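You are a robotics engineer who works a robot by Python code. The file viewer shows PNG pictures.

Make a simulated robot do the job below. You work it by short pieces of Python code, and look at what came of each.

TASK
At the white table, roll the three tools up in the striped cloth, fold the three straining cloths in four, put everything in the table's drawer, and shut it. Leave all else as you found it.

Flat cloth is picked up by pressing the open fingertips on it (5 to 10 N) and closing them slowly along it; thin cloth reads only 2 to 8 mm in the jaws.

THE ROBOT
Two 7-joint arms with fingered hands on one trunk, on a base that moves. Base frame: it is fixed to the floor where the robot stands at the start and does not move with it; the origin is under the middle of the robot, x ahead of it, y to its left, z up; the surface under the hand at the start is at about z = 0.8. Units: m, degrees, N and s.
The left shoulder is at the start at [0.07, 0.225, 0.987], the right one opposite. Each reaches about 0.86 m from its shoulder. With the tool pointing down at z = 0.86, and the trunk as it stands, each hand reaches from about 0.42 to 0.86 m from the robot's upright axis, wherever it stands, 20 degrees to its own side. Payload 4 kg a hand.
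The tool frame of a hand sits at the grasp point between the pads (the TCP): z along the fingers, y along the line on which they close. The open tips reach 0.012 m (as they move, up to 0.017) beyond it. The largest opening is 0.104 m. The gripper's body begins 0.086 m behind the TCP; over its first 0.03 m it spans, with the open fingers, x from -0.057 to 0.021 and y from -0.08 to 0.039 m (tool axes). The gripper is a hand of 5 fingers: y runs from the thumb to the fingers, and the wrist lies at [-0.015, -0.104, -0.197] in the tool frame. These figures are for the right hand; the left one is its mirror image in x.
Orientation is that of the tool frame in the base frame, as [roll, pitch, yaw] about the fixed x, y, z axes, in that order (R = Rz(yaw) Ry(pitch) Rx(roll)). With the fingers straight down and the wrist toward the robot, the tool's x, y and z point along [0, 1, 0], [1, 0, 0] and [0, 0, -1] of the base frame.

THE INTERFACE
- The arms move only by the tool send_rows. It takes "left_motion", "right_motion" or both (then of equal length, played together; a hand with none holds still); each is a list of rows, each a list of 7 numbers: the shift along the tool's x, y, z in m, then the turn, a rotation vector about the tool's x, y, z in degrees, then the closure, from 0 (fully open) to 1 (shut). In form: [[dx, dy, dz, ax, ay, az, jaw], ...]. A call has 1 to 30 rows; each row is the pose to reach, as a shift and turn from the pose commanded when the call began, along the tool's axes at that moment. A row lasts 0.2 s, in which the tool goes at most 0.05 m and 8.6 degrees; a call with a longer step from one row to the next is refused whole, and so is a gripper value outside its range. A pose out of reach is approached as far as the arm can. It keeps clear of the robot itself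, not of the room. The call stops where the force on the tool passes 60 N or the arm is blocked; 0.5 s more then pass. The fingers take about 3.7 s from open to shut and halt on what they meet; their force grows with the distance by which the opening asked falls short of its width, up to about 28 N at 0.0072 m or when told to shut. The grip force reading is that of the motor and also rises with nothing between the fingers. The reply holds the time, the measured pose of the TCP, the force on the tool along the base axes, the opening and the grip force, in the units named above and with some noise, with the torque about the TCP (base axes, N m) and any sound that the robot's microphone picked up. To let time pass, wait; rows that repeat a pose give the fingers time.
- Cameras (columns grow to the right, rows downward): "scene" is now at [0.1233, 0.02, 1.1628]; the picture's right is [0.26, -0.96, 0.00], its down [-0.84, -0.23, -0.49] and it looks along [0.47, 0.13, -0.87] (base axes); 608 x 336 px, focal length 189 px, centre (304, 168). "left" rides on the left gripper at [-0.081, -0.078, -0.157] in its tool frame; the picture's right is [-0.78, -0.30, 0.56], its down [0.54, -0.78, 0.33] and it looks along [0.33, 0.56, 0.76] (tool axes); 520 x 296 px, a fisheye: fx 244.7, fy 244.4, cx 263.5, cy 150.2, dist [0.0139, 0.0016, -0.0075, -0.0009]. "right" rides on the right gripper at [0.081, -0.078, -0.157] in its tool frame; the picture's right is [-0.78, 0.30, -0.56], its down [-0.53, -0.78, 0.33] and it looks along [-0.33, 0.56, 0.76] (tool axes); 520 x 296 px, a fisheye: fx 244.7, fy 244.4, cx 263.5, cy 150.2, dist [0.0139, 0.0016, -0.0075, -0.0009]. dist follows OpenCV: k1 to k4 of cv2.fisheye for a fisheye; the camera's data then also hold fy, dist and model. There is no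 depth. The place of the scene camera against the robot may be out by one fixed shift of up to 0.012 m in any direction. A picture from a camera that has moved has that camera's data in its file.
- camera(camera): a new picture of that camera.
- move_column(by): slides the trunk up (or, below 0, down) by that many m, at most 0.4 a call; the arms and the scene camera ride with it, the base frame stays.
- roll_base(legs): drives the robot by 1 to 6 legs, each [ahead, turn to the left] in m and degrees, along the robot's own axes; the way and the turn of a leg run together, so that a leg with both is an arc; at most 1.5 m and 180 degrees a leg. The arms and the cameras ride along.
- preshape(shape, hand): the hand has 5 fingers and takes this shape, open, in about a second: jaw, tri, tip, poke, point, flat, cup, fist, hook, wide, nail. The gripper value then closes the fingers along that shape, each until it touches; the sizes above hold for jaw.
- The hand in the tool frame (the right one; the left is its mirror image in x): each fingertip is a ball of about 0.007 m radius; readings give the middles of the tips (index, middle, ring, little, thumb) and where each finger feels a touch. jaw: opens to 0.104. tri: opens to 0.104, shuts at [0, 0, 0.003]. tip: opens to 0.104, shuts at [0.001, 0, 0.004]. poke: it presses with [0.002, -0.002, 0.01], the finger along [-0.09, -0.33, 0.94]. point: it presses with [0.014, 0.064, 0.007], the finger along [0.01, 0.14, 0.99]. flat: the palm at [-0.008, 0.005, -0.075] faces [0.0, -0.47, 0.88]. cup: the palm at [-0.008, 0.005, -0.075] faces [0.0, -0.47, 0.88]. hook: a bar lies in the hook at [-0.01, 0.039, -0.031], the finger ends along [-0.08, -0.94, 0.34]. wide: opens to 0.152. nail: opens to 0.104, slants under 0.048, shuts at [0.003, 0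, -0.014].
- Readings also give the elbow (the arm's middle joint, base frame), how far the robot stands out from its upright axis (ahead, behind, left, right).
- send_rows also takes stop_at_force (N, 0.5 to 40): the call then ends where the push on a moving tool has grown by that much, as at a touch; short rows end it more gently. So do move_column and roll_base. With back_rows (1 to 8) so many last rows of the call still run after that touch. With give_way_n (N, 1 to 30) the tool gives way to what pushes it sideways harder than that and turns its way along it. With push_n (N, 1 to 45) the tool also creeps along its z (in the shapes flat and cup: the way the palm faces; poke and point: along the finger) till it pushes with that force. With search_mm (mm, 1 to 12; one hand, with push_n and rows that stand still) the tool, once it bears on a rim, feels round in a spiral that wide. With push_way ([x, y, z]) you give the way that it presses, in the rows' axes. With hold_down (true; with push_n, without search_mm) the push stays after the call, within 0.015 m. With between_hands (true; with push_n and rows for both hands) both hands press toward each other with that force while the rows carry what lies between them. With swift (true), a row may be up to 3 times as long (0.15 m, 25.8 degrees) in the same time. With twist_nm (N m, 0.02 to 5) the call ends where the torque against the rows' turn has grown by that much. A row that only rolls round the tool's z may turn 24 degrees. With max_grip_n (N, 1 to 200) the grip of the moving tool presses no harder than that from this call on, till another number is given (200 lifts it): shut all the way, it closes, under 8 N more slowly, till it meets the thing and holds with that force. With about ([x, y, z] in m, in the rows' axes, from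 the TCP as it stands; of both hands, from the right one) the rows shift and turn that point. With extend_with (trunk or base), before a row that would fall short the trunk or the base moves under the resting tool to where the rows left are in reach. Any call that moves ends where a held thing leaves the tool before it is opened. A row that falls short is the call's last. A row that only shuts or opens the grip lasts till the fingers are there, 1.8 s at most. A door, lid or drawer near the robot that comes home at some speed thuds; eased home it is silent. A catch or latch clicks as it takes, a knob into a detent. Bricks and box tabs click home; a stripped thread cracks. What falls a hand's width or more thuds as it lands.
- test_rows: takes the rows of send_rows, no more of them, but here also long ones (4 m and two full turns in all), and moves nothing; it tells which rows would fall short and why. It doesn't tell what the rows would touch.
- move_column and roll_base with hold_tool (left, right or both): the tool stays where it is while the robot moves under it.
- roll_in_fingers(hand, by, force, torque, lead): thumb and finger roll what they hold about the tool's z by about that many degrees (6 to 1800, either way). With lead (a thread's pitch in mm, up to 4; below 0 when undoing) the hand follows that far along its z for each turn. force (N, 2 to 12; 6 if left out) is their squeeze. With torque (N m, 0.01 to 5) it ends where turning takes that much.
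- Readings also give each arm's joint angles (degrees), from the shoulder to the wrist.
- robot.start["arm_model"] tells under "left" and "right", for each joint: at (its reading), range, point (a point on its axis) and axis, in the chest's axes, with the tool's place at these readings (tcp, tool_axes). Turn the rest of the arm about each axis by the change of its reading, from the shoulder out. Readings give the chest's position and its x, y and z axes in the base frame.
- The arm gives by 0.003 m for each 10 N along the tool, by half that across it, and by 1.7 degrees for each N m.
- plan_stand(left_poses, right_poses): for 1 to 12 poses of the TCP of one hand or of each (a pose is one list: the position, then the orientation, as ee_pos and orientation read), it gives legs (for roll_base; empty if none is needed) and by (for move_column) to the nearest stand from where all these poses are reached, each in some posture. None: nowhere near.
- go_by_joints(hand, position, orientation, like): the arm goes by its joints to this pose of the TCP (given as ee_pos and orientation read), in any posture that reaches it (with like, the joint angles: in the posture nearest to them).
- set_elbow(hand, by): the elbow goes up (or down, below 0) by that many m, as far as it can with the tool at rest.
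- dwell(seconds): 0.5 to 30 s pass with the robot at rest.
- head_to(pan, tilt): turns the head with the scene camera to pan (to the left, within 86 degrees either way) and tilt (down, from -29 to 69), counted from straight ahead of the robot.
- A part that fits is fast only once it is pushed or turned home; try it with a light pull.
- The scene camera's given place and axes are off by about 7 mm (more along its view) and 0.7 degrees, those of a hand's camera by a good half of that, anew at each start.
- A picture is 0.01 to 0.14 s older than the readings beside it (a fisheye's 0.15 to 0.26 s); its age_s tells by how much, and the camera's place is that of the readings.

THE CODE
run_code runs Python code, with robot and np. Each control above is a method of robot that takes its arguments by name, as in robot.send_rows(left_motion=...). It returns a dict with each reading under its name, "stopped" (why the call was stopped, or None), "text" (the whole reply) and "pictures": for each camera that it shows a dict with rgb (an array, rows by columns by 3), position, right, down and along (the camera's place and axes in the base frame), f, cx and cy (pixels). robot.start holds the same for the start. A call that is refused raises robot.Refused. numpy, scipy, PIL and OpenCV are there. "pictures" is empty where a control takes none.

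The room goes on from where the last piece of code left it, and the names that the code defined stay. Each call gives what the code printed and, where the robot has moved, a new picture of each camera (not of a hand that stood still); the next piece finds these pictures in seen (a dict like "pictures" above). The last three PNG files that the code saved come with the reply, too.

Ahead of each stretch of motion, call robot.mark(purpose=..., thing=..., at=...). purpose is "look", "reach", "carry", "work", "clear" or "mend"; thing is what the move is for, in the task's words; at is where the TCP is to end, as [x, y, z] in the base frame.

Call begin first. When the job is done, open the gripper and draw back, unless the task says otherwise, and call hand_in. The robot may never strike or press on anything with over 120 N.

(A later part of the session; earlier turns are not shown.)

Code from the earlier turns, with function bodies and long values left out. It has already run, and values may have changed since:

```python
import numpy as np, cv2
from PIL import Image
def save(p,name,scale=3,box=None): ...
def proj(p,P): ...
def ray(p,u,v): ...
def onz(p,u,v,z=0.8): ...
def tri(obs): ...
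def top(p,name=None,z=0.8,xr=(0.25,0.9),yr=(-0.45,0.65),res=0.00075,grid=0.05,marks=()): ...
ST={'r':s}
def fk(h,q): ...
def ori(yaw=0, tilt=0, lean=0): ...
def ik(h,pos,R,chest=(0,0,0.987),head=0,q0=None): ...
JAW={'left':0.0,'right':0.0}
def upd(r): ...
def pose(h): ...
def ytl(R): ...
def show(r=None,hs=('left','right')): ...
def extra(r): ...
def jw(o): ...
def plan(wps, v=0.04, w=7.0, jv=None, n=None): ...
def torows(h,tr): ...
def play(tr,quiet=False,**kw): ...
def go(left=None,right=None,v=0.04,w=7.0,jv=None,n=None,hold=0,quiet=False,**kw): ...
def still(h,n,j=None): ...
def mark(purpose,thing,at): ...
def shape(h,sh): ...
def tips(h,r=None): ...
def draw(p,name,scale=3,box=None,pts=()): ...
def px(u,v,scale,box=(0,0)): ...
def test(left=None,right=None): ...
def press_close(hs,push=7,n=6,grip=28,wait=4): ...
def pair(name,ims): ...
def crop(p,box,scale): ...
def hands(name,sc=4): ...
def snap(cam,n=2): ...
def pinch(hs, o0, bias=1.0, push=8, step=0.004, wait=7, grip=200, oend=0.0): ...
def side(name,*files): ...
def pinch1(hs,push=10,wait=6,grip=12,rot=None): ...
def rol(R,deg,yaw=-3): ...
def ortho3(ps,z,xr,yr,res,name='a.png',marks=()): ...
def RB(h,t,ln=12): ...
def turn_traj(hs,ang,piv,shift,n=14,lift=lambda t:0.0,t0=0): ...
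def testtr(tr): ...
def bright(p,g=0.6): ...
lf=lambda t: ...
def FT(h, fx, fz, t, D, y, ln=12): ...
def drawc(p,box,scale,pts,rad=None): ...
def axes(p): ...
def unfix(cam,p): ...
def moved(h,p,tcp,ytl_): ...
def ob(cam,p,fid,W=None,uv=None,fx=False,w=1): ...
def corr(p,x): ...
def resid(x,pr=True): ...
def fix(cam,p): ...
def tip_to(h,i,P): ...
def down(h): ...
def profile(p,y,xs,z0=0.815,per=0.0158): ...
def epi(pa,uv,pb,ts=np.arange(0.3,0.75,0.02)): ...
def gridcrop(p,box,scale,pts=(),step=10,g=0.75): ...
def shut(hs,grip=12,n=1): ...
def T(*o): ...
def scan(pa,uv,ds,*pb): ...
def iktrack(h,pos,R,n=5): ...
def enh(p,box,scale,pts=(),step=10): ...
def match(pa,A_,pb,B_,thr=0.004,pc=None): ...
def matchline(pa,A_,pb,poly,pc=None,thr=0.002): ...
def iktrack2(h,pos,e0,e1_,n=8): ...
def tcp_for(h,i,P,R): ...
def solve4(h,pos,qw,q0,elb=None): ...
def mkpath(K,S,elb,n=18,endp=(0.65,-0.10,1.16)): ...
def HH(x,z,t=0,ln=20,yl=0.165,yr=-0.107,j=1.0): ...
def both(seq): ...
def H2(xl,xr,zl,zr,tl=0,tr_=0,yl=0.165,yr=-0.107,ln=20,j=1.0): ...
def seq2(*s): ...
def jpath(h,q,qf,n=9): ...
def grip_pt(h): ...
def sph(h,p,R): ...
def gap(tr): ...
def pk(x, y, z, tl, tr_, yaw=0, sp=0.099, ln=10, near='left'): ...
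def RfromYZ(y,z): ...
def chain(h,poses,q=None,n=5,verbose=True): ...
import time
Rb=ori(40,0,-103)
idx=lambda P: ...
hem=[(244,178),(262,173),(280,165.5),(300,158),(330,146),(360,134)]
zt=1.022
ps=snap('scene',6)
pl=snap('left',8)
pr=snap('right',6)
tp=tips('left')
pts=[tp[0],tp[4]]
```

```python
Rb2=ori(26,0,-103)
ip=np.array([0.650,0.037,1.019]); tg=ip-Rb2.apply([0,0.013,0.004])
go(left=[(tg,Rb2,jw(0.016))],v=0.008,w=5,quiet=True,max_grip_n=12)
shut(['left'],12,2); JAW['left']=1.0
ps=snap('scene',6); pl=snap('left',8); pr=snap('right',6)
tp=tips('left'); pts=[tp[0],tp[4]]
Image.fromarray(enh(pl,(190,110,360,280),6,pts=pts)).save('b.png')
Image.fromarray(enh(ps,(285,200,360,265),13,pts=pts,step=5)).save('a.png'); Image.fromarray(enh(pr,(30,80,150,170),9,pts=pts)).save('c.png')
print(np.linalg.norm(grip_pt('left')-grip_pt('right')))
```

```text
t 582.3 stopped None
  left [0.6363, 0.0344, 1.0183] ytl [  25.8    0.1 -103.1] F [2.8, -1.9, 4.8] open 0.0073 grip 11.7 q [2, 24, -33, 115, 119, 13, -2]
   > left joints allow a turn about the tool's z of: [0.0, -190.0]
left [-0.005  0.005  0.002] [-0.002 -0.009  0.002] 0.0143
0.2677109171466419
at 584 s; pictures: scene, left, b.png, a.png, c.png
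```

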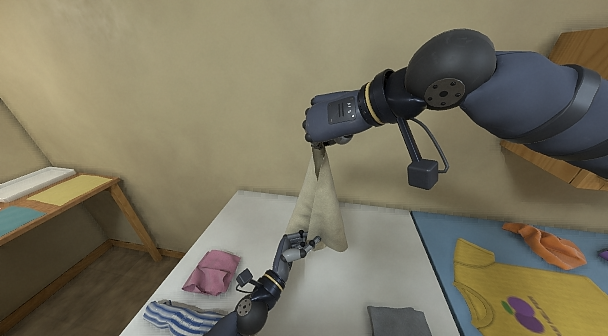

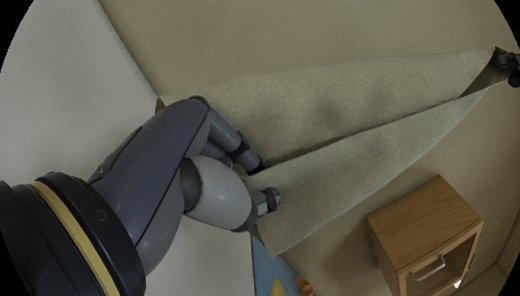

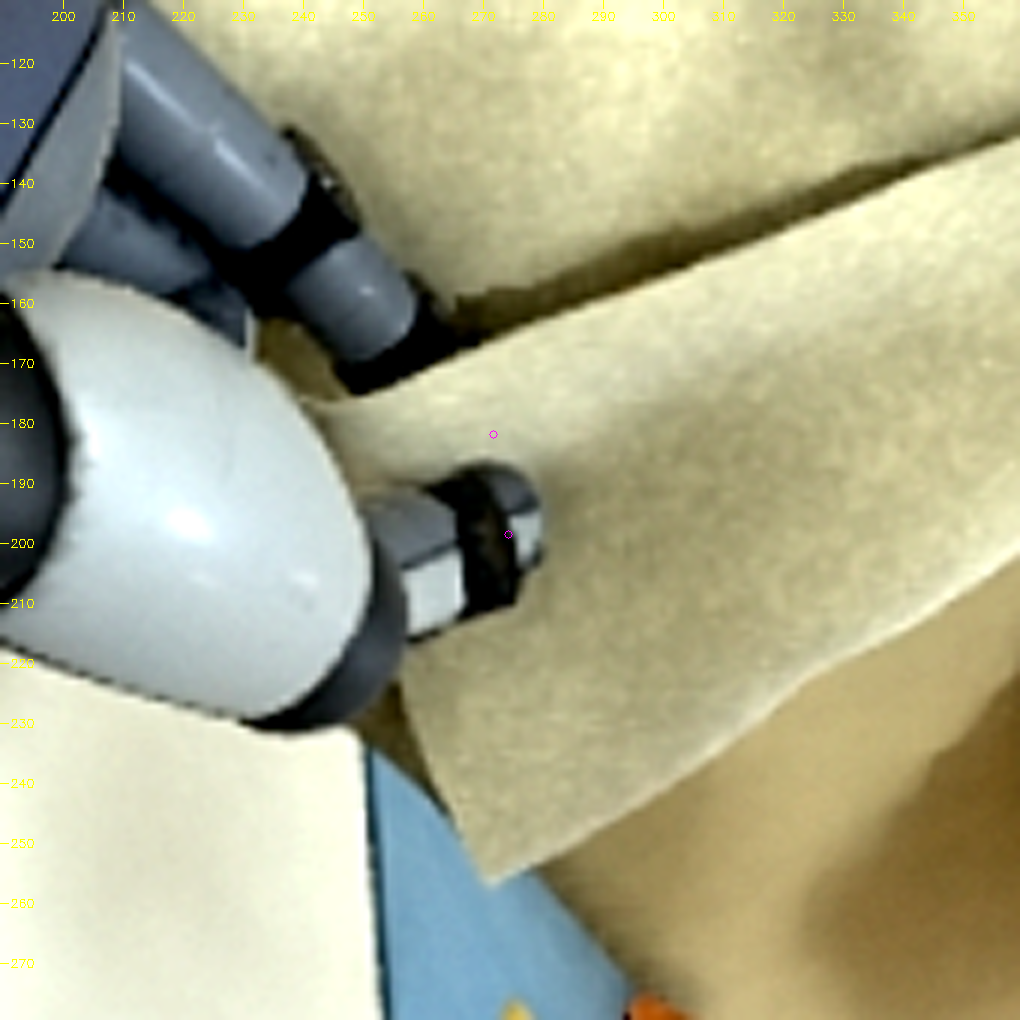

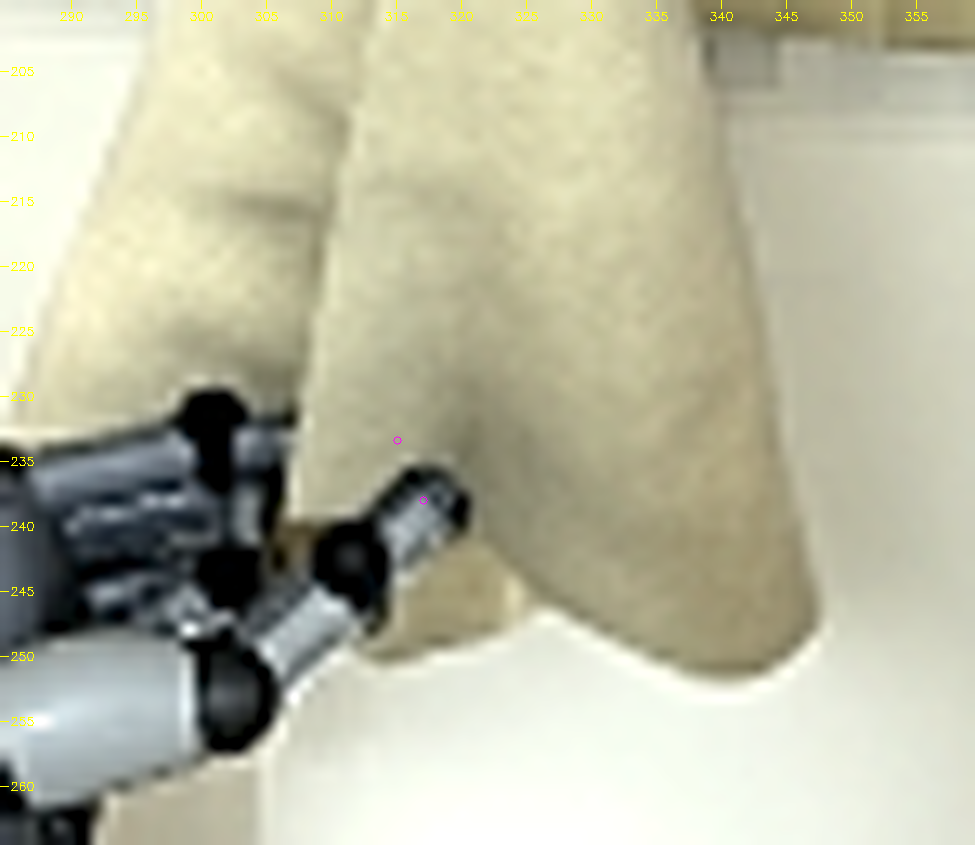

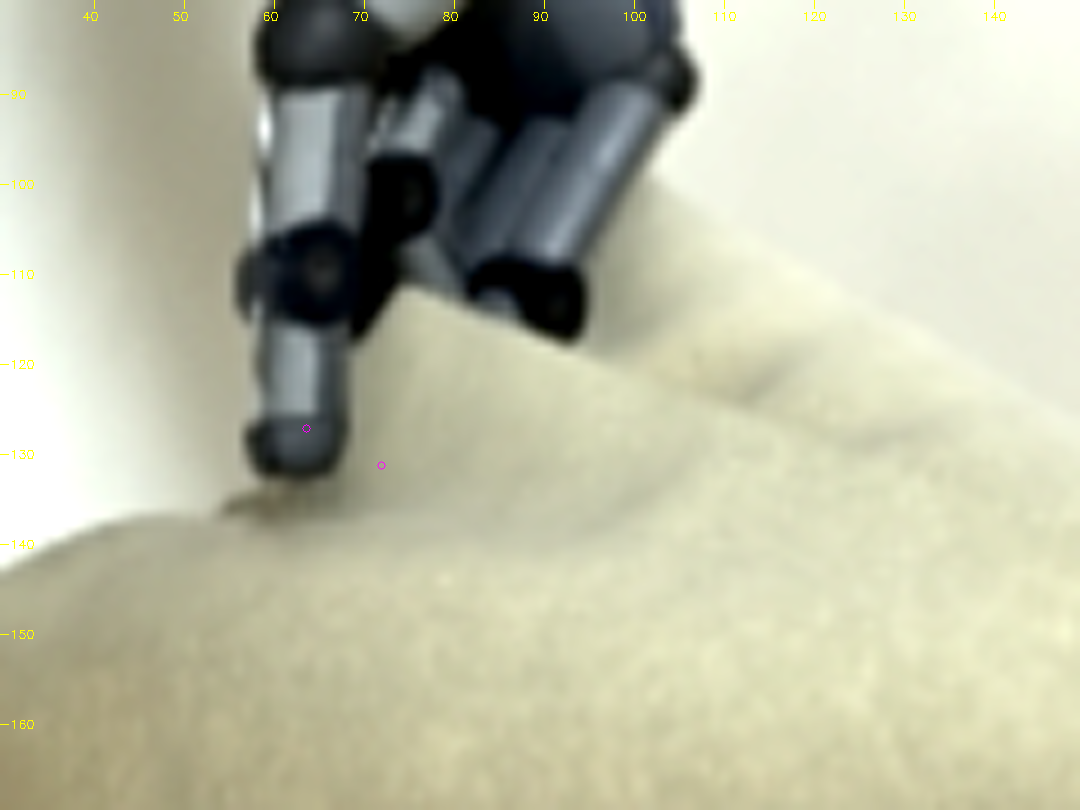

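```python
yL,yR=0.187,-0.085
Lw=[((0.655,0.115,1.075),ori(18,0,-72),1.0),((0.70,0.18,1.175),ori(8,0,-40),1.0),((0.75,yL-0.004,1.27),ori(0,0,-15),1.0)]
Rw=[((0.655,-0.005,1.29),ori(72,0,-36),1.0),((0.70,-0.05,1.285),ori(36,0,-14),1.0),((0.75,yR+0.002,1.27),ori(0,0,10),1.0)]
tr=plan({'left':Lw,'right':Rw},0.022,6.0); print(gap(tr)); testtr(tr)
print(np.round([np.linalg.norm(x[0]-y[0]) for x,y in zip(tr['left'],tr['right'])],3))
chain('left',[w[:2] for w in Lw]); chain('right',[w[:2] for w in Rw])
```

```text
[0.232 0.222 0.21  0.199 0.189 0.18  0.174 0.174 0.176 0.18  0.185 0.181 0.169 0.155 0.144 0.135 0.127 0.119 0.111 0.105 0.1   0.097 0.096]
  left hand would fall short: row 9, 10, 11, 12, 13, 14, 15, 16, 17, 18, 19, 20, 21, 22, 23 (row 9: joint 3, 5 at its end (1 is at the shoulder); short by 0.006 m and 2.0 degrees; another posture of the arm reaches the last pose; with extend_with the robot looks for a place from which the rows are in reach)
[0.27  0.264 0.258 0.254 0.25  0.248 0.246 0.245 0.245 0.247 0.249 0.252 0.254 0.255 0.255 0.254 0.255 0.256 0.258 0.26  0.263 0.265 0.266]
[0.655 0.115 1.075] [ 18.   0. -72.] [  99.   65. -120.  127.  163.   29.    4.] 0.0 0.0 elbow [0.35 0.52 1.23] wrist [0.5  0.27 1.12]
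[0.7   0.18  1.175] [  8.   0. -40.] [ 141.   54. -139.  108.  103.  -27.   70.] 0.0 0.0 elbow [0.33 0.48 1.37] wrist [0.58 0.3  1.32]
[0.75  0.183 1.27 ] [  0.   0. -15.] [ 140.   35. -127.   80.  118.  -56.   41.] 0.0 0.0 elbow [0.38 0.4  1.42] wrist [0.65 0.25 1.46]
[ 0.655 -0.005  1.29 ] [ 72.   0. -36.] [118.  27. -80. 101.  84. -71.  -4.] 0.0 0.0 elbow [ 0.46 -0.36  1.36] wrist [ 0.52 -0.07  1.46]
[ 0.7   -0.05   1.285] [ 36.   0. -14.] [119.  24. -84.  84.  88. -82.  22.] 0.0 0.0 elbow [ 0.46 -0.34  1.37] wrist [ 0.6  -0.08  1.48]
[ 0.75  -0.083  1.27 ] [ 0.  0. 10.] [116.  27. -85.  77.  85. -81.  56.] 0.0 0.0 elbow [ 0.46 -0.36  1.35] wrist [ 0.65 -0.13  1.46]
at 584 s; pictures: scene
```

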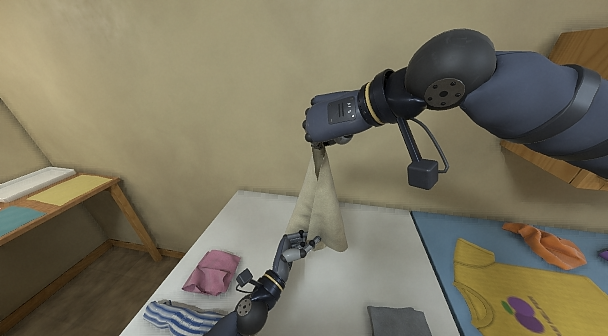

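```python
for y1,l1,y2,l2 in [(-10,-97,-15,-58),(-15,-100,-20,-60),(-5,-100,-12,-62)]:
    Lw=[((0.655,0.10,1.06),ori(y1,0,l1),1.0),((0.70,0.175,1.16),ori(y2,0,l2),1.0),((0.75,yL-0.004,1.27),ori(0,0,-15),1.0)]
    Rw=[((0.655,-0.005,1.29),ori(66,0,-40),1.0),((0.70,-0.05,1.285),ori(32,0,-18),1.0),((0.75,yR+0.002,1.27),ori(0,0,10),1.0)]
    tr=plan({'left':Lw,'right':Rw},0.022,6.0); print(len(tr['left']),gap(tr).min()); testtr(tr)
    print(np.round([np.linalg.norm(x[0]-y[0]) for x,y in zip(tr['left'],tr['right'])],3))
    chain('left',[w[:2] for w in Lw])
```

```text
24 0.096
  every row is in reach
[0.271 0.269 0.265 0.262 0.259 0.256 0.254 0.252 0.251 0.251 0.252 0.254 0.256 0.257 0.257 0.256 0.256 0.257 0.258 0.259 0.261 0.263 0.265 0.266]
[0.655 0.1   1.06 ] [-10.   0. -97.] [ 23.  42. -30.  98. 137. -35.  10.] 0.0 0.0 elbow [0.31 0.44 0.99] wrist [0.59 0.31 1.02]
[0.7   0.175 1.16 ] [-15.   0. -58.] [ 63.  54. -44.  91. 112. -59.  30.] 0.0 0.0 elbow [0.38 0.48 1.14] wrist [0.64 0.37 1.25]
[0.75  0.183 1.27 ] [  0.   0. -15.] [101.  38. -62.  80.  77. -89.  45.] 0.0 0.0 elbow [0.45 0.41 1.28] wrist [0.65 0.25 1.46]
26 0.096
  every row is in reach
[0.271 0.27  0.267 0.264 0.261 0.258 0.256 0.254 0.252 0.251 0.251 0.251 0.253 0.255 0.257 0.257 0.256 0.256 0.256 0.257 0.258 0.26  0.262 0.264 0.265 0.266]
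[0.655 0.1   1.06 ] [ -15.    0. -100.] [ 24.  39. -28.  93. 138. -43.   9.] 0.0 0.0 elbow [0.32 0.42 0.98] wrist [0.6  0.31 1.01]
[0.7   0.175 1.16 ] [-20.   0. -60.] [ 62.  51. -41.  86. 115. -65.  24.] 0.0 0.0 elbow [0.39 0.47 1.13] wrist [0.66 0.38 1.25]
[0.75  0.183 1.27 ] [  0.   0. -15.] [100.  38. -60.  80.  76. -90.  45.] 0.0 0.0 elbow [0.46 0.41 1.27] wrist [0.65 0.25 1.46]
25 0.096
  every row is in reach
[0.271 0.269 0.265 0.262 0.259 0.256 0.254 0.252 0.251 0.251 0.251 0.253 0.255 0.257 0.257 0.257 0.256 0.256 0.257 0.258 0.26  0.262 0.264 0.265 0.266]
[0.655 0.1   1.06 ] [  -5.    0. -100.] [ 19.  41. -27. 102. 136. -29.   9.] 0.0 0.0 elbow [0.29 0.43 0.98] wrist [0.57 0.3  1.01]
[0.7   0.175 1.16 ] [-12.   0. -62.] [ 60.  56. -43.  93. 113. -55.  32.] 0.0 0.0 elbow [0.37 0.49 1.13] wrist [0.64 0.37 1.24]
[0.75  0.183 1.27 ] [  0.   0. -15.] [101.  38. -62.  80.  77. -89.  45.] 0.0 0.0 elbow [0.45 0.41 1.28] wrist [0.65 0.25 1.46]
at 584 s; pictures: scene
```

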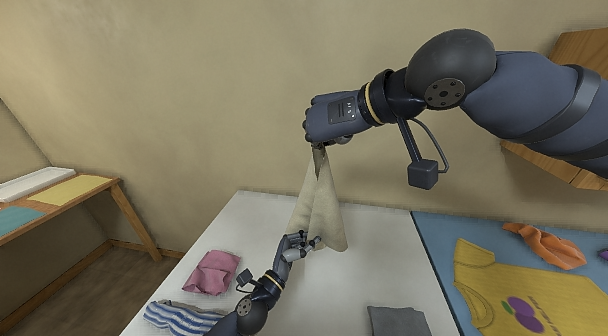

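```python
Lw[0]=((0.635,0.10,1.06),ori(-5,0,-100),1.0)
tr=plan({'left':Lw,'right':Rw},0.022,6.0); testtr(tr)
mark('work','beige straining cloth',Lw[-1][0])
play(tr)
time.sleep(2)
ps=snap('scene',6); pl=snap('left',4); pr=snap('right',4)
save(ps,'a.png',2); save(pl,'b.png',2); save(pr,'c.png',2)
print(np.linalg.norm(grip_pt('left')-grip_pt('right')))
```

```text
every row is in reach
t 589.0 stopped None
  left [0.7509, 0.1826, 1.2701] ytl [ -0.1   0.3 -14.8] F [1.0, 1.6, -0.9] open 0.0056 grip 12.0 q [101, 38, -63, 80, 77, -89, 45]
  right [0.7495, -0.0828, 1.2703] ytl [-0.1  0.2  9.9] F [0.5, 1.0, 0.5] open 0.0 grip 11.8 q [114, 27, -83, 77, 84, -82, 56]
   > left joints allow a turn about the tool's z of: [100.0, -90.0]
   > right joints allow a turn about the tool's z of: [80.0, -100.0]
0.26356598221918354
at 594 s; pictures: scene, right, left, a.png, b.png, c.png
```

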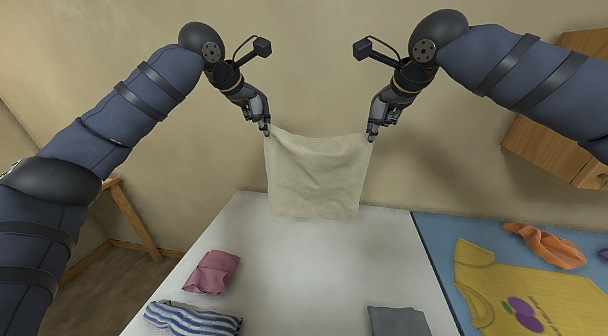

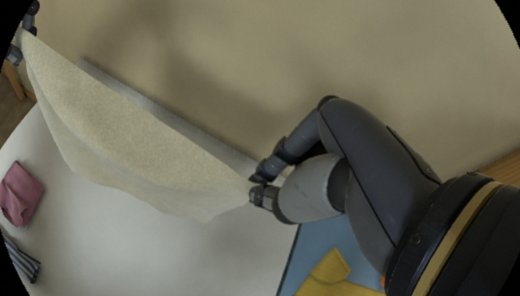

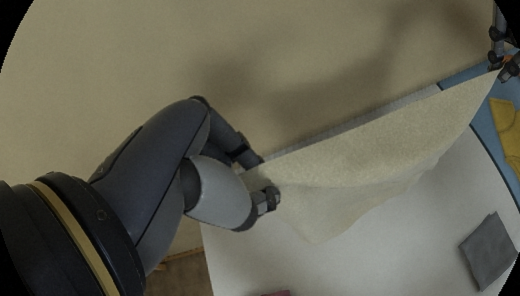

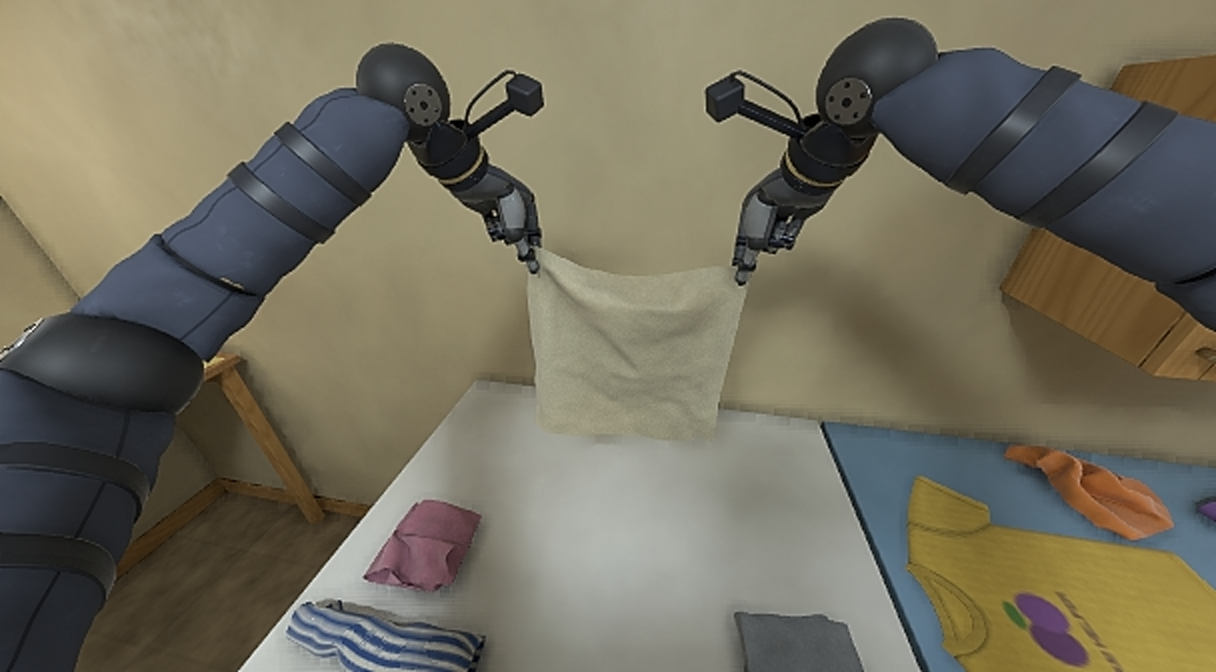

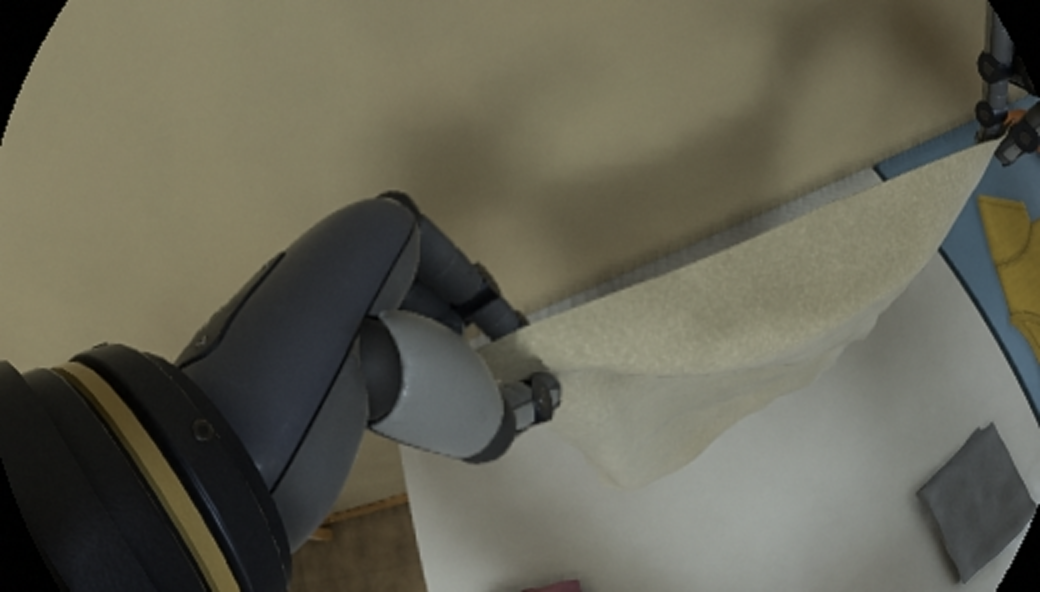

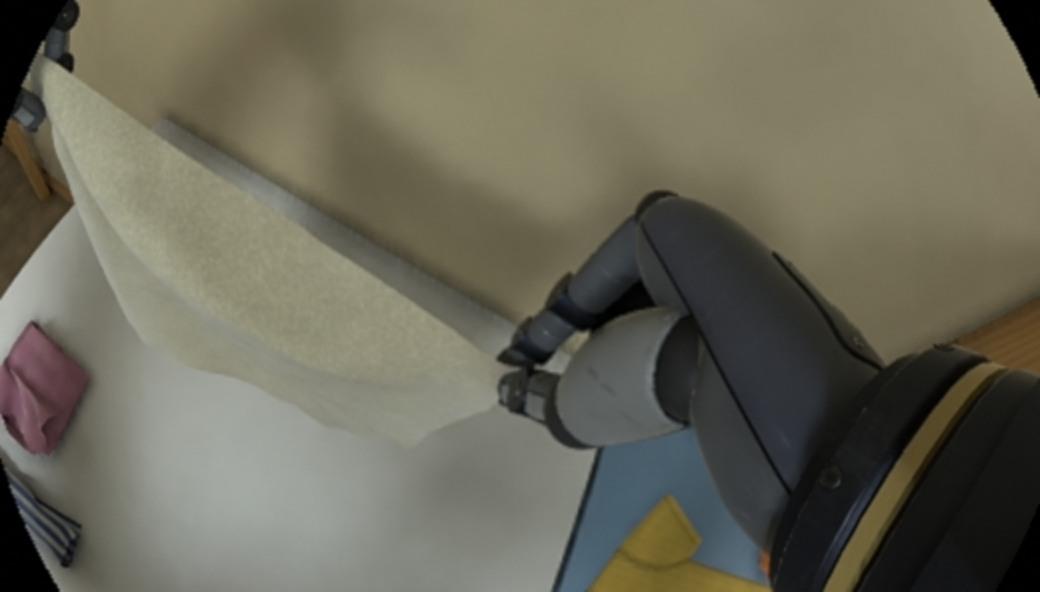

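```python
mark('work','beige straining cloth',(0.56,0.19,0.935))
upd(robot.move_column(by=-0.13)); ch=np.array(ST['r']['chest position'])
upd(robot.head_to(pan=3,tilt=45))
def HB(x,z,t,xr=None,dl=0.0,dr=0.0,j=1.0):
    return ((x,0.191+dl,z-0.005),rol(ori(0,0,-15),t,0),j),((x if xr is None else xr,-0.088+dr,z+0.005),rol(ori(0,0,10),t,0),j)
tr=plan(seq2(HB(0.755,1.125,0),HB(0.715,1.095,-5),HB(0.655,1.045,-12),HB(0.56,0.94,-24)),0.018,5.0)
testtr(tr); play(tr)
time.sleep(1)
ps=snap('scene',6); pl=snap('left',4); pr=snap('right',4)
save(ps,'a.png',2); ortho3([pl,ps,pr],0.803,(0.5,0.85),(-0.17,0.27),0.0008,'b.png')
print(np.linalg.norm(grip_pt('left')-grip_pt('right')))
```

```text
left hand would fall short: row 17, 18, 19, 20 (row 17: joint 4 at its end (1 is at the shoulder); short by 0.01 m and 1.0 degrees; the last pose is in reach with the trunk moved by 0.1 m; with extend_with the robot looks for a place from which the rows are in reach) | right hand would fall short: row 18, 19, 20 (row 18: joint 4 at its end (1 is at the shoulder); short by 0.012 m and 1.0 degrees; the last pose is in reach with the trunk moved by 0.1 m; with extend_with the robot looks for a place from which the rows are in reach)
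t 601.5 stopped None
  left [0.5886, 0.1916, 0.9665] ytl [ -0.1 -20.4 -14.8] F [2.4, 2.0, 0.8] open 0.0056 grip 12.2 q [72, 74, -66, 144, 42, -66, 80]
  right [0.58, -0.0879, 0.9708] ytl [ -0.1 -20.9  10.3] F [1.2, 0.2, -0.7] open 0.0 grip 11.6 q [102, 46, -96, 143, 39, -85, 104]
   > left hand out of reach, approached as far as the arm can: row 17 (row 17: joint 4 at its end (1 is at the shoulder); short by 0.01 m and 1.0 degrees)
   > left joints allow a turn about the tool's z of: [240.0, 0.0]
   > right joints allow a turn about the tool's z of: [70.0, -60.0]
0.27779353159804765
at 602 s; pictures: scene, right, left, a.png, b.png
```

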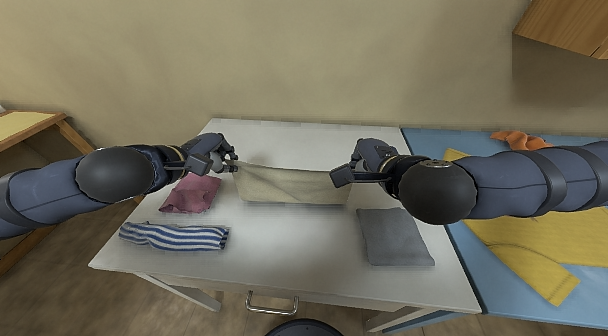

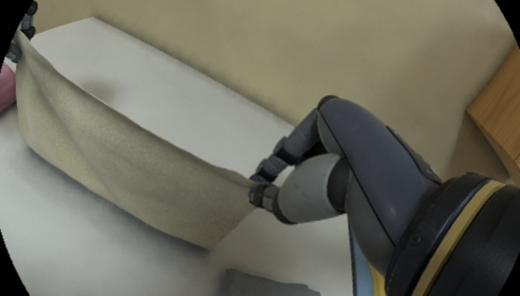

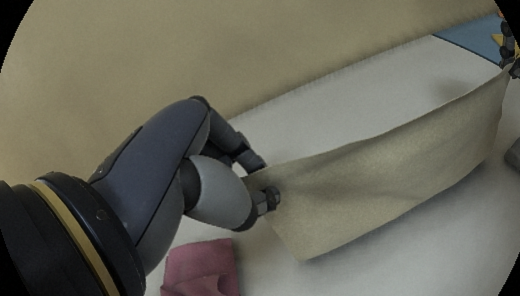

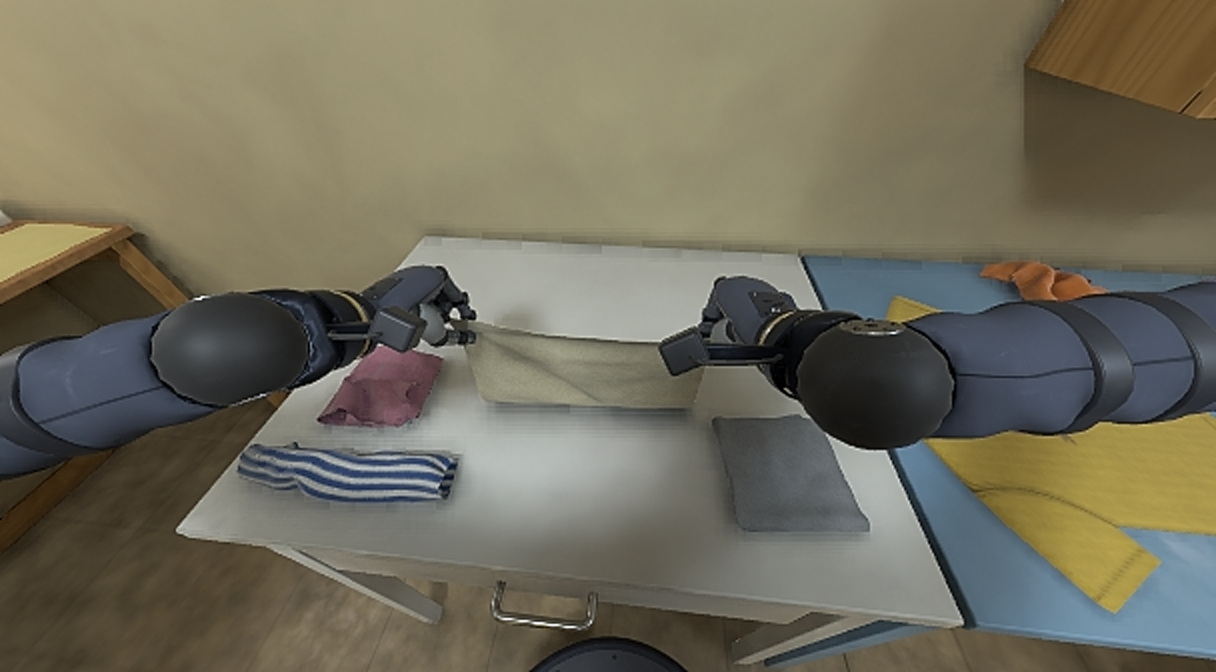

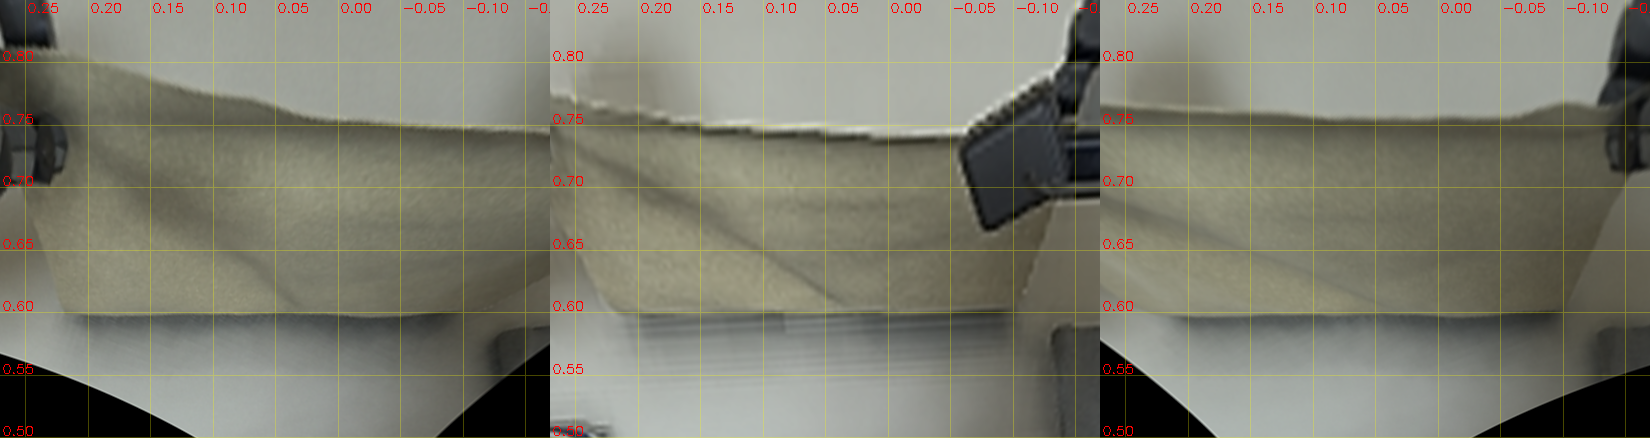

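```python
tr=plan(seq2(HB(0.59,0.938,-6)),0.012,4.0)
testtr(tr)
chain('left',[tr['left'][-1][:2]]); chain('right',[tr['right'][-1][:2]])
```

```text
every row is in reach
[0.59  0.191 0.933] [  0.  -6. -15.] [ 74.  69. -67. 136.  57. -70.  73.] 0.0 0.0 elbow [0.32 0.53 1.06] wrist [0.47 0.26 1.11]
[ 0.59  -0.088  0.943] [ 0. -6. 10.] [102.  45. -95. 133.  55. -78.  96.] 0.0 0.0 elbow [ 0.43 -0.45  1.14] wrist [ 0.47 -0.14  1.12]
at 602 s; pictures: scene
```

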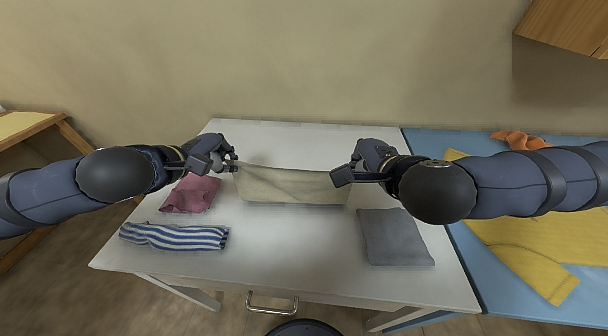

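```python
mark('work','beige straining cloth',(0.59,0.191,0.933))
play(tr)
ps=snap('scene',6); pl=snap('left',6); pr=snap('right',6)
ortho3([pl,ps,pr],0.803,(0.5,0.85),(-0.17,0.27),0.0008,'b.png')
pair('a.png',[cv2.resize(bright(pl,0.8)['rgb'][60:296,220:520],None,fx=3,fy=3,interpolation=cv2.INTER_CUBIC),cv2.resize(bright(pr,0.8)['rgb'][30:266,0:300],None,fx=3,fy=3,interpolation=cv2.INTER_CUBIC)])
```

```text
t 603.6 stopped None
  left [0.5905, 0.1905, 0.933] ytl [ -0.1  -6.3 -15.1] F [2.0, 1.9, 3.3] open 0.0056 grip 11.6 q [73, 69, -67, 136, 56, -70, 74]
  right [0.59, -0.0882, 0.9434] ytl [ 0.  -6.4  9.6] F [0.5, -0.3, -0.4] open 0.0 grip 11.9 q [102, 45, -95, 133, 55, -78, 96]
   > left joints allow a turn about the tool's z of: [230.0, -100.0]
   > right joints allow a turn about the tool's z of: [90.0, -250.0]
at 607 s; pictures: scene, right, left, b.png, a.png
```

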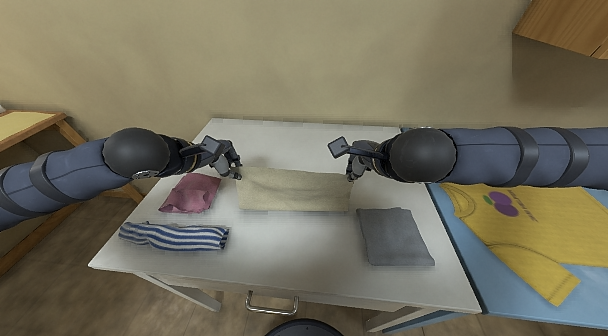

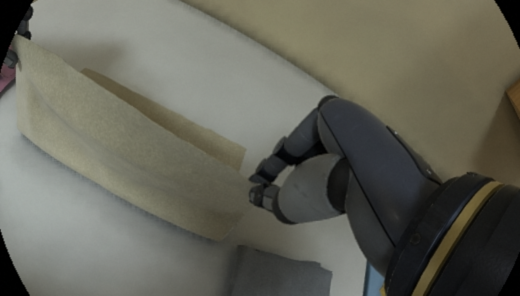

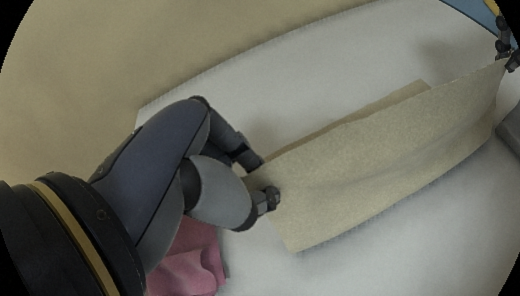

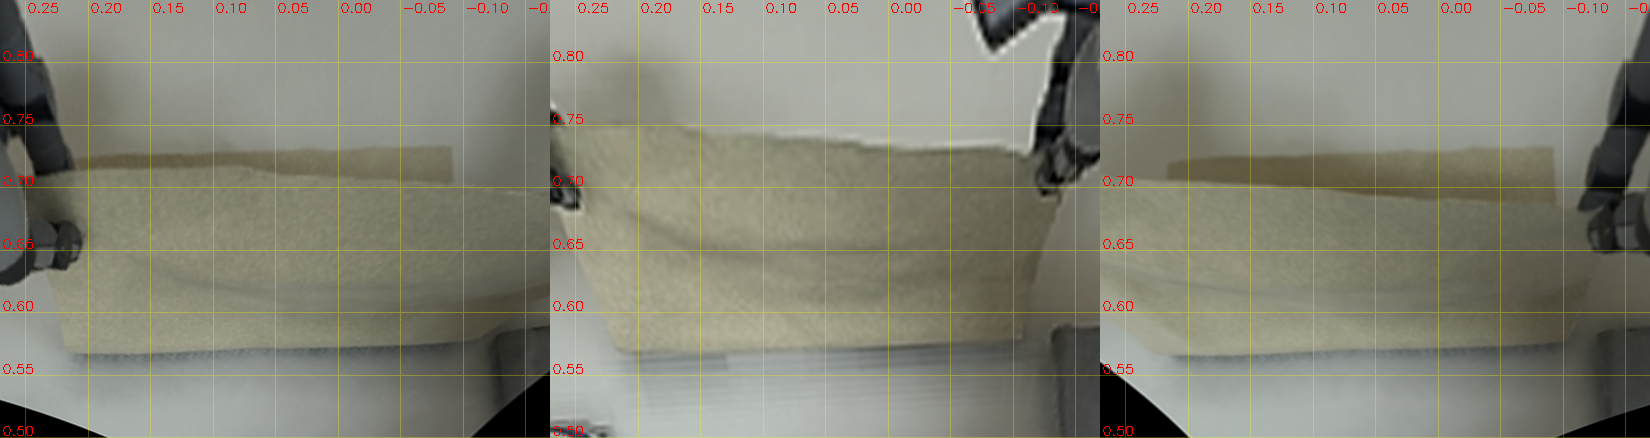

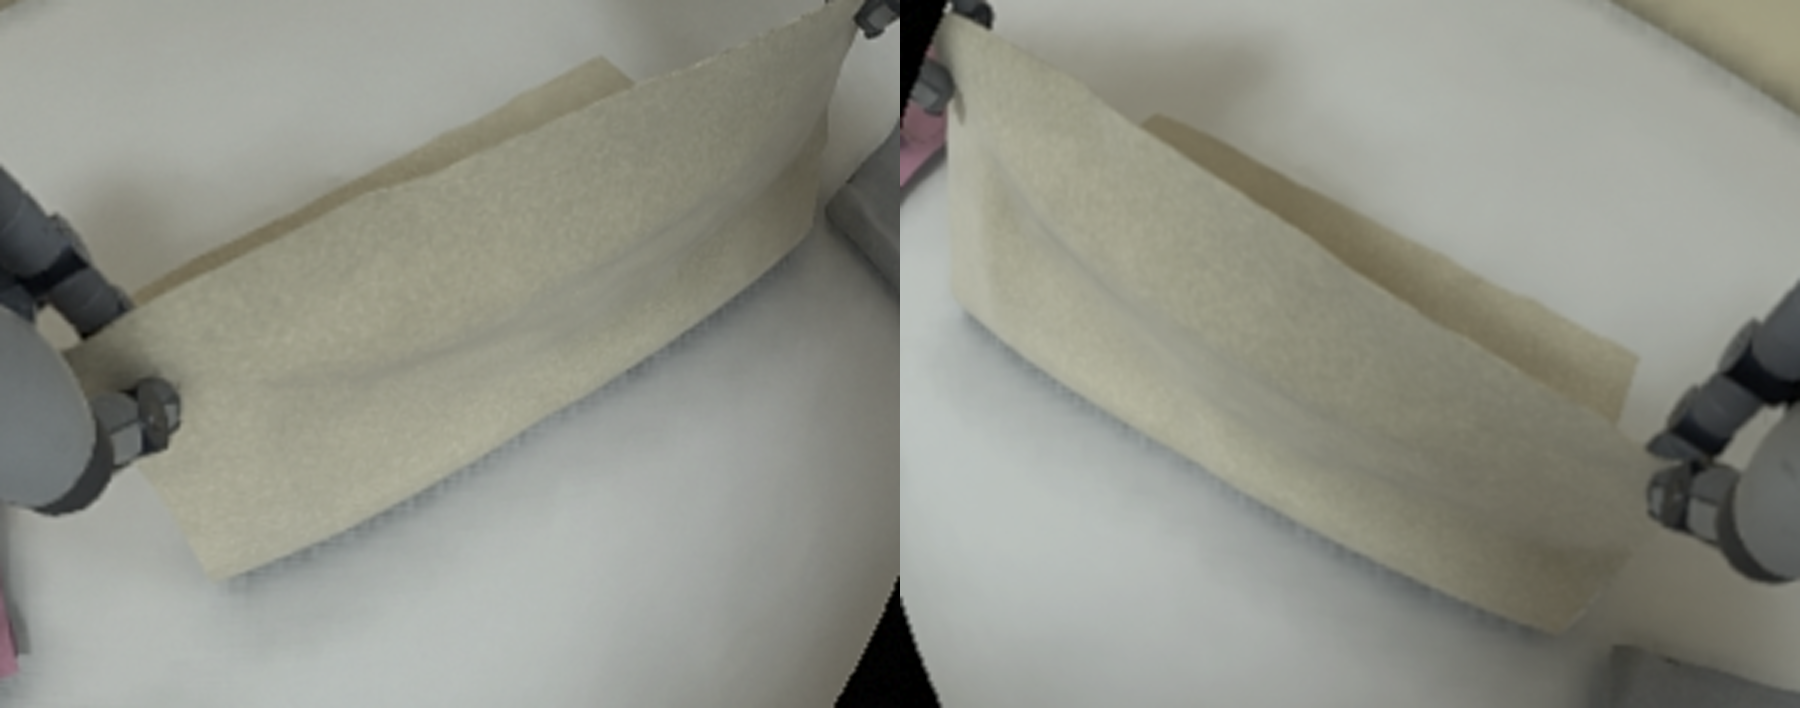

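```python
def GP(h,P,t,j=1.0):
    R=rol(ori(0,0,-15 if h=='left' else 10),t,0); return (np.array(P)-R.apply([0,0,0.0035]),R,j)
Lw=[GP('left',(0.635,0.195,0.913),9),GP('left',(0.675,0.200,0.873),21),GP('left',(0.691,0.203,0.834),28),GP('left',(0.692,0.203,0.819),30)]
Rw=[GP('right',(0.652,-0.083,0.923),9),GP('right',(0.696,-0.078,0.879),21),GP('right',(0.714,-0.075,0.836),28),GP('right',(0.717,-0.075,0.819),30)]
tr=plan({'left':Lw,'right':Rw},0.014,4.0); testtr(tr); print(gap(tr).min())
chain('left',[Lw[-1][:2]]); chain('right',[Rw[-1][:2]])
```

```text
every row is in reach
0.108
[0.694 0.204 0.822] [  0.  30. -15.] [ 73.  43. -73.  82.  82. -80.  44.] 0.0 0.0 elbow [0.44 0.44 1.02] wrist [0.7  0.27 1.04]
[ 0.719 -0.076  0.822] [-0. 30. 10.] [ 87.  23. -93.  71.  89. -74.  53.] 0.0 0.0 elbow [ 0.5  -0.34  1.07] wrist [ 0.72 -0.12  1.04]
at 609 s; pictures: scene
```

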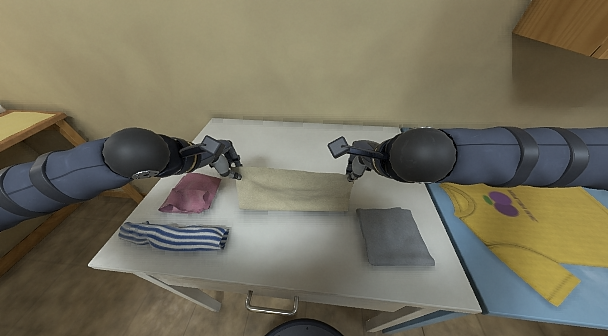

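```python
mark('work','beige straining cloth',Lw[-1][0])
play(tr)
ps=snap('scene',6); pl=snap('left',6); pr=snap('right',6)
ortho3([pl,ps,pr],0.806,(0.52,0.80),(-0.15,0.27),0.0007,'b.png')
pair('a.png',[cv2.resize(bright(pl,0.8)['rgb'][60:296,220:520],None,fx=3,fy=3,interpolation=cv2.INTER_CUBIC),cv2.resize(bright(pr,0.8)['rgb'][60:296,0:300],None,fx=3,fy=3,interpolation=cv2.INTER_CUBIC)])
```

```text
t 612.3 stopped None
  left [0.6933, 0.204, 0.8215] ytl [  0.1  30.  -14.8] F [1.0, 2.8, 2.3] open 0.0056 grip 11.9 q [74, 43, -75, 82, 83, -79, 45]
  right [0.7191, -0.0756, 0.8211] ytl [-0.2 29.9 10.2] F [1.5, 1.9, 1.9] open 0.0 grip 12.1 q [88, 24, -95, 71, 90, -72, 53]
   > left joints allow a turn about the tool's z of: [90.0, -100.0]
   > right joints allow a turn about the tool's z of: [70.0, -90.0]
at 613 s; pictures: scene, right, left, b.png, a.png
```

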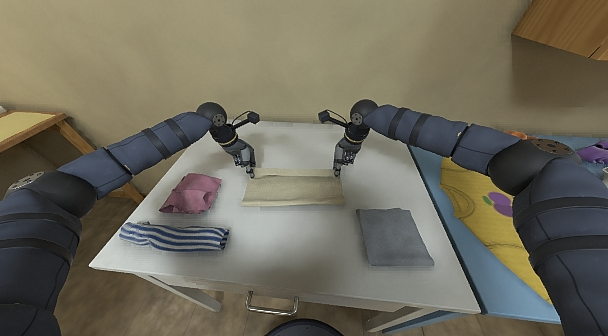

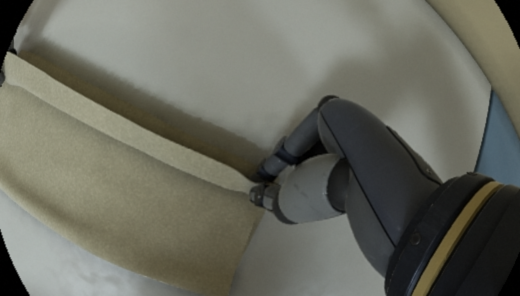

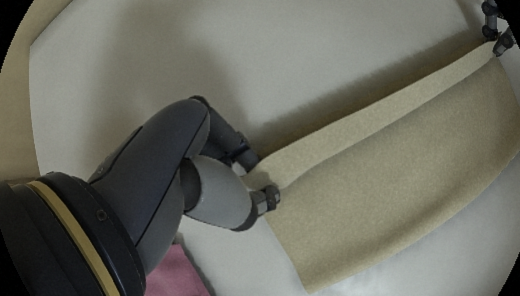

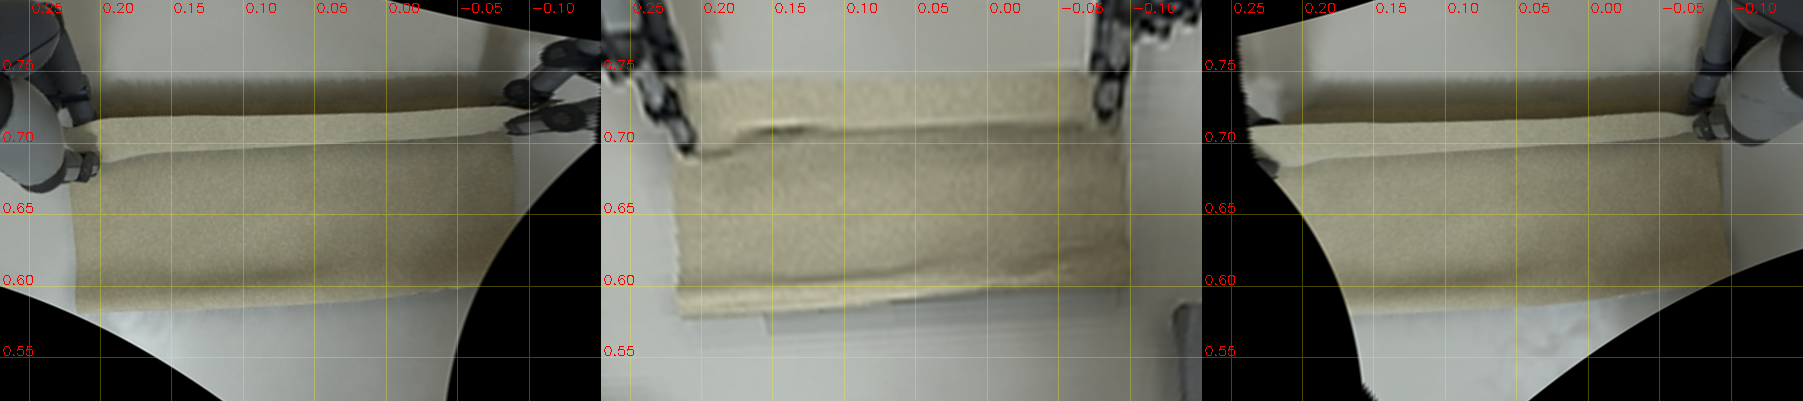

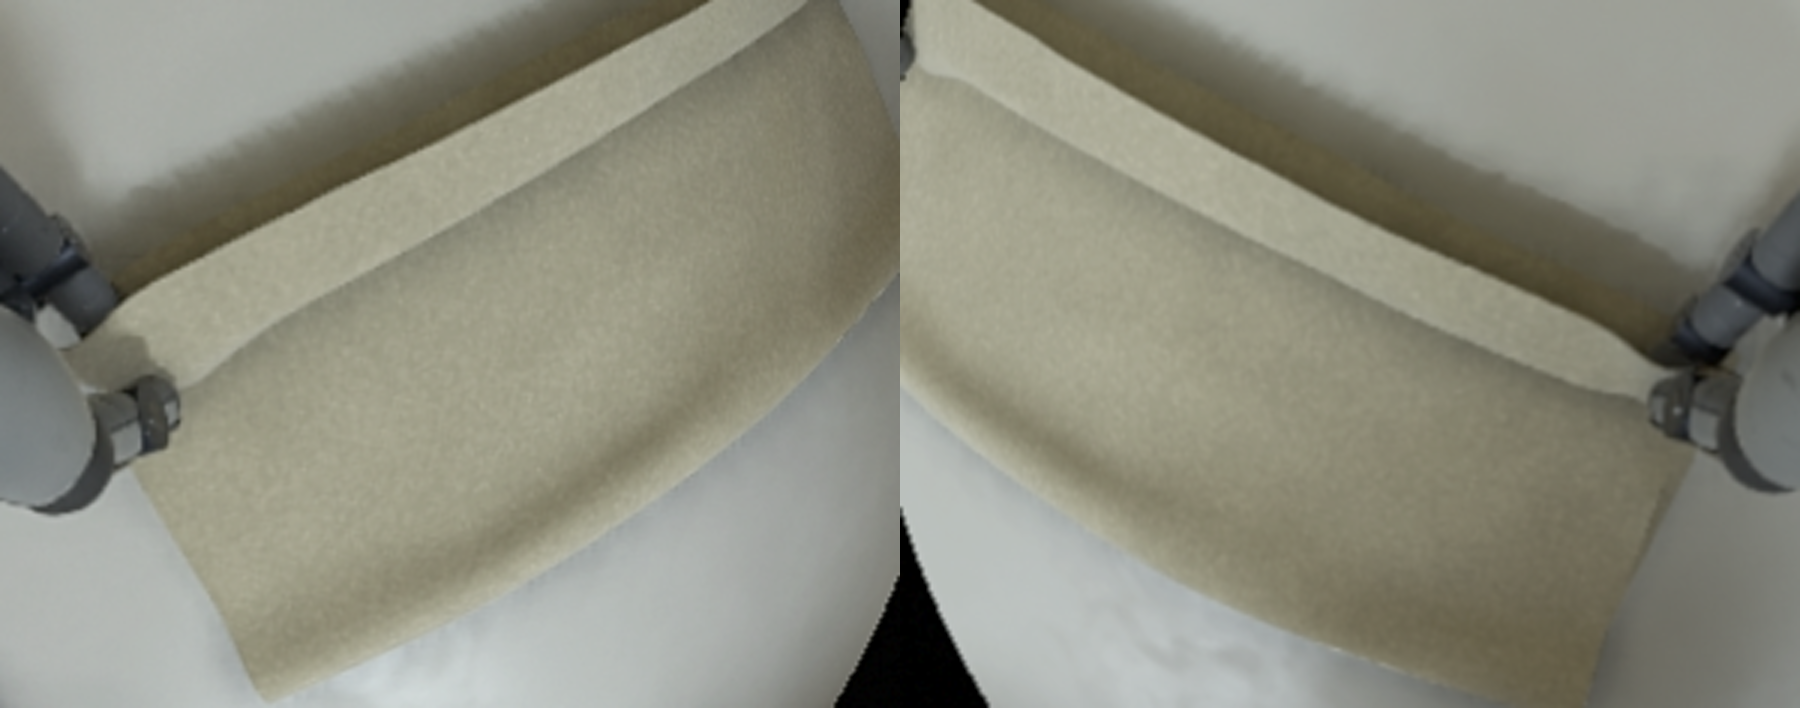

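```python
mark('clear','beige straining cloth',(0.68,0.24,0.90))
upd(robot.send_rows(left_motion=still('left',1,jw(0.016)),right_motion=still('right',1,jw(0.016))))
pL,RL=pose('left'); pR,RR=pose('right')
Lw=[(pL+[0.008,0.018,0.003],RL,jw(0.018)),(pL+[0.012,0.04,0.012],RL,jw(0.02)),(np.array([0.66,0.215,0.92]),ori(-45,12,-5),jw(0.045))]
Rw=[(pR+[0.006,-0.018,0.003],RR,jw(0.018)),(pR+[0.010,-0.04,0.012],RR,jw(0.02)),(np.array([0.715,-0.09,0.92]),ori(45,12,12),jw(0.045))]
tr=plan({'left':Lw,'right':Rw},0.016,6.0); testtr(tr); play(tr)
ps=snap('scene',6); pl=snap('left',6); pr=snap('right',6)
ortho3([pl,ps,pr],0.806,(0.52,0.80),(-0.15,0.27),0.0007,'b.png'); save(ps,'a.png',5,(200,140,400,240))
```

```text
every row is in reach
t 617.1 stopped None
  left [0.6597, 0.2155, 0.9206] ytl [-44.8  11.9  -5.3] F [1.8, 4.0, -1.0] open 0.0436 grip 0.0 q [80, 52, -68, 97, 91, -80, 1]
  right [0.7148, -0.0894, 0.9204] ytl [45.3 12.1 12. ] F [1.1, 0.8, -0.9] open 0.0439 grip 0.1 q [91, 32, -84, 78, 100, -71, 5]
   > left joints allow a turn about the tool's z of: [100.0, -180.0]
   > right joints allow a turn about the tool's z of: [140.0, -70.0]
at 617 s; pictures: scene, right, left, b.png, a.png
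```

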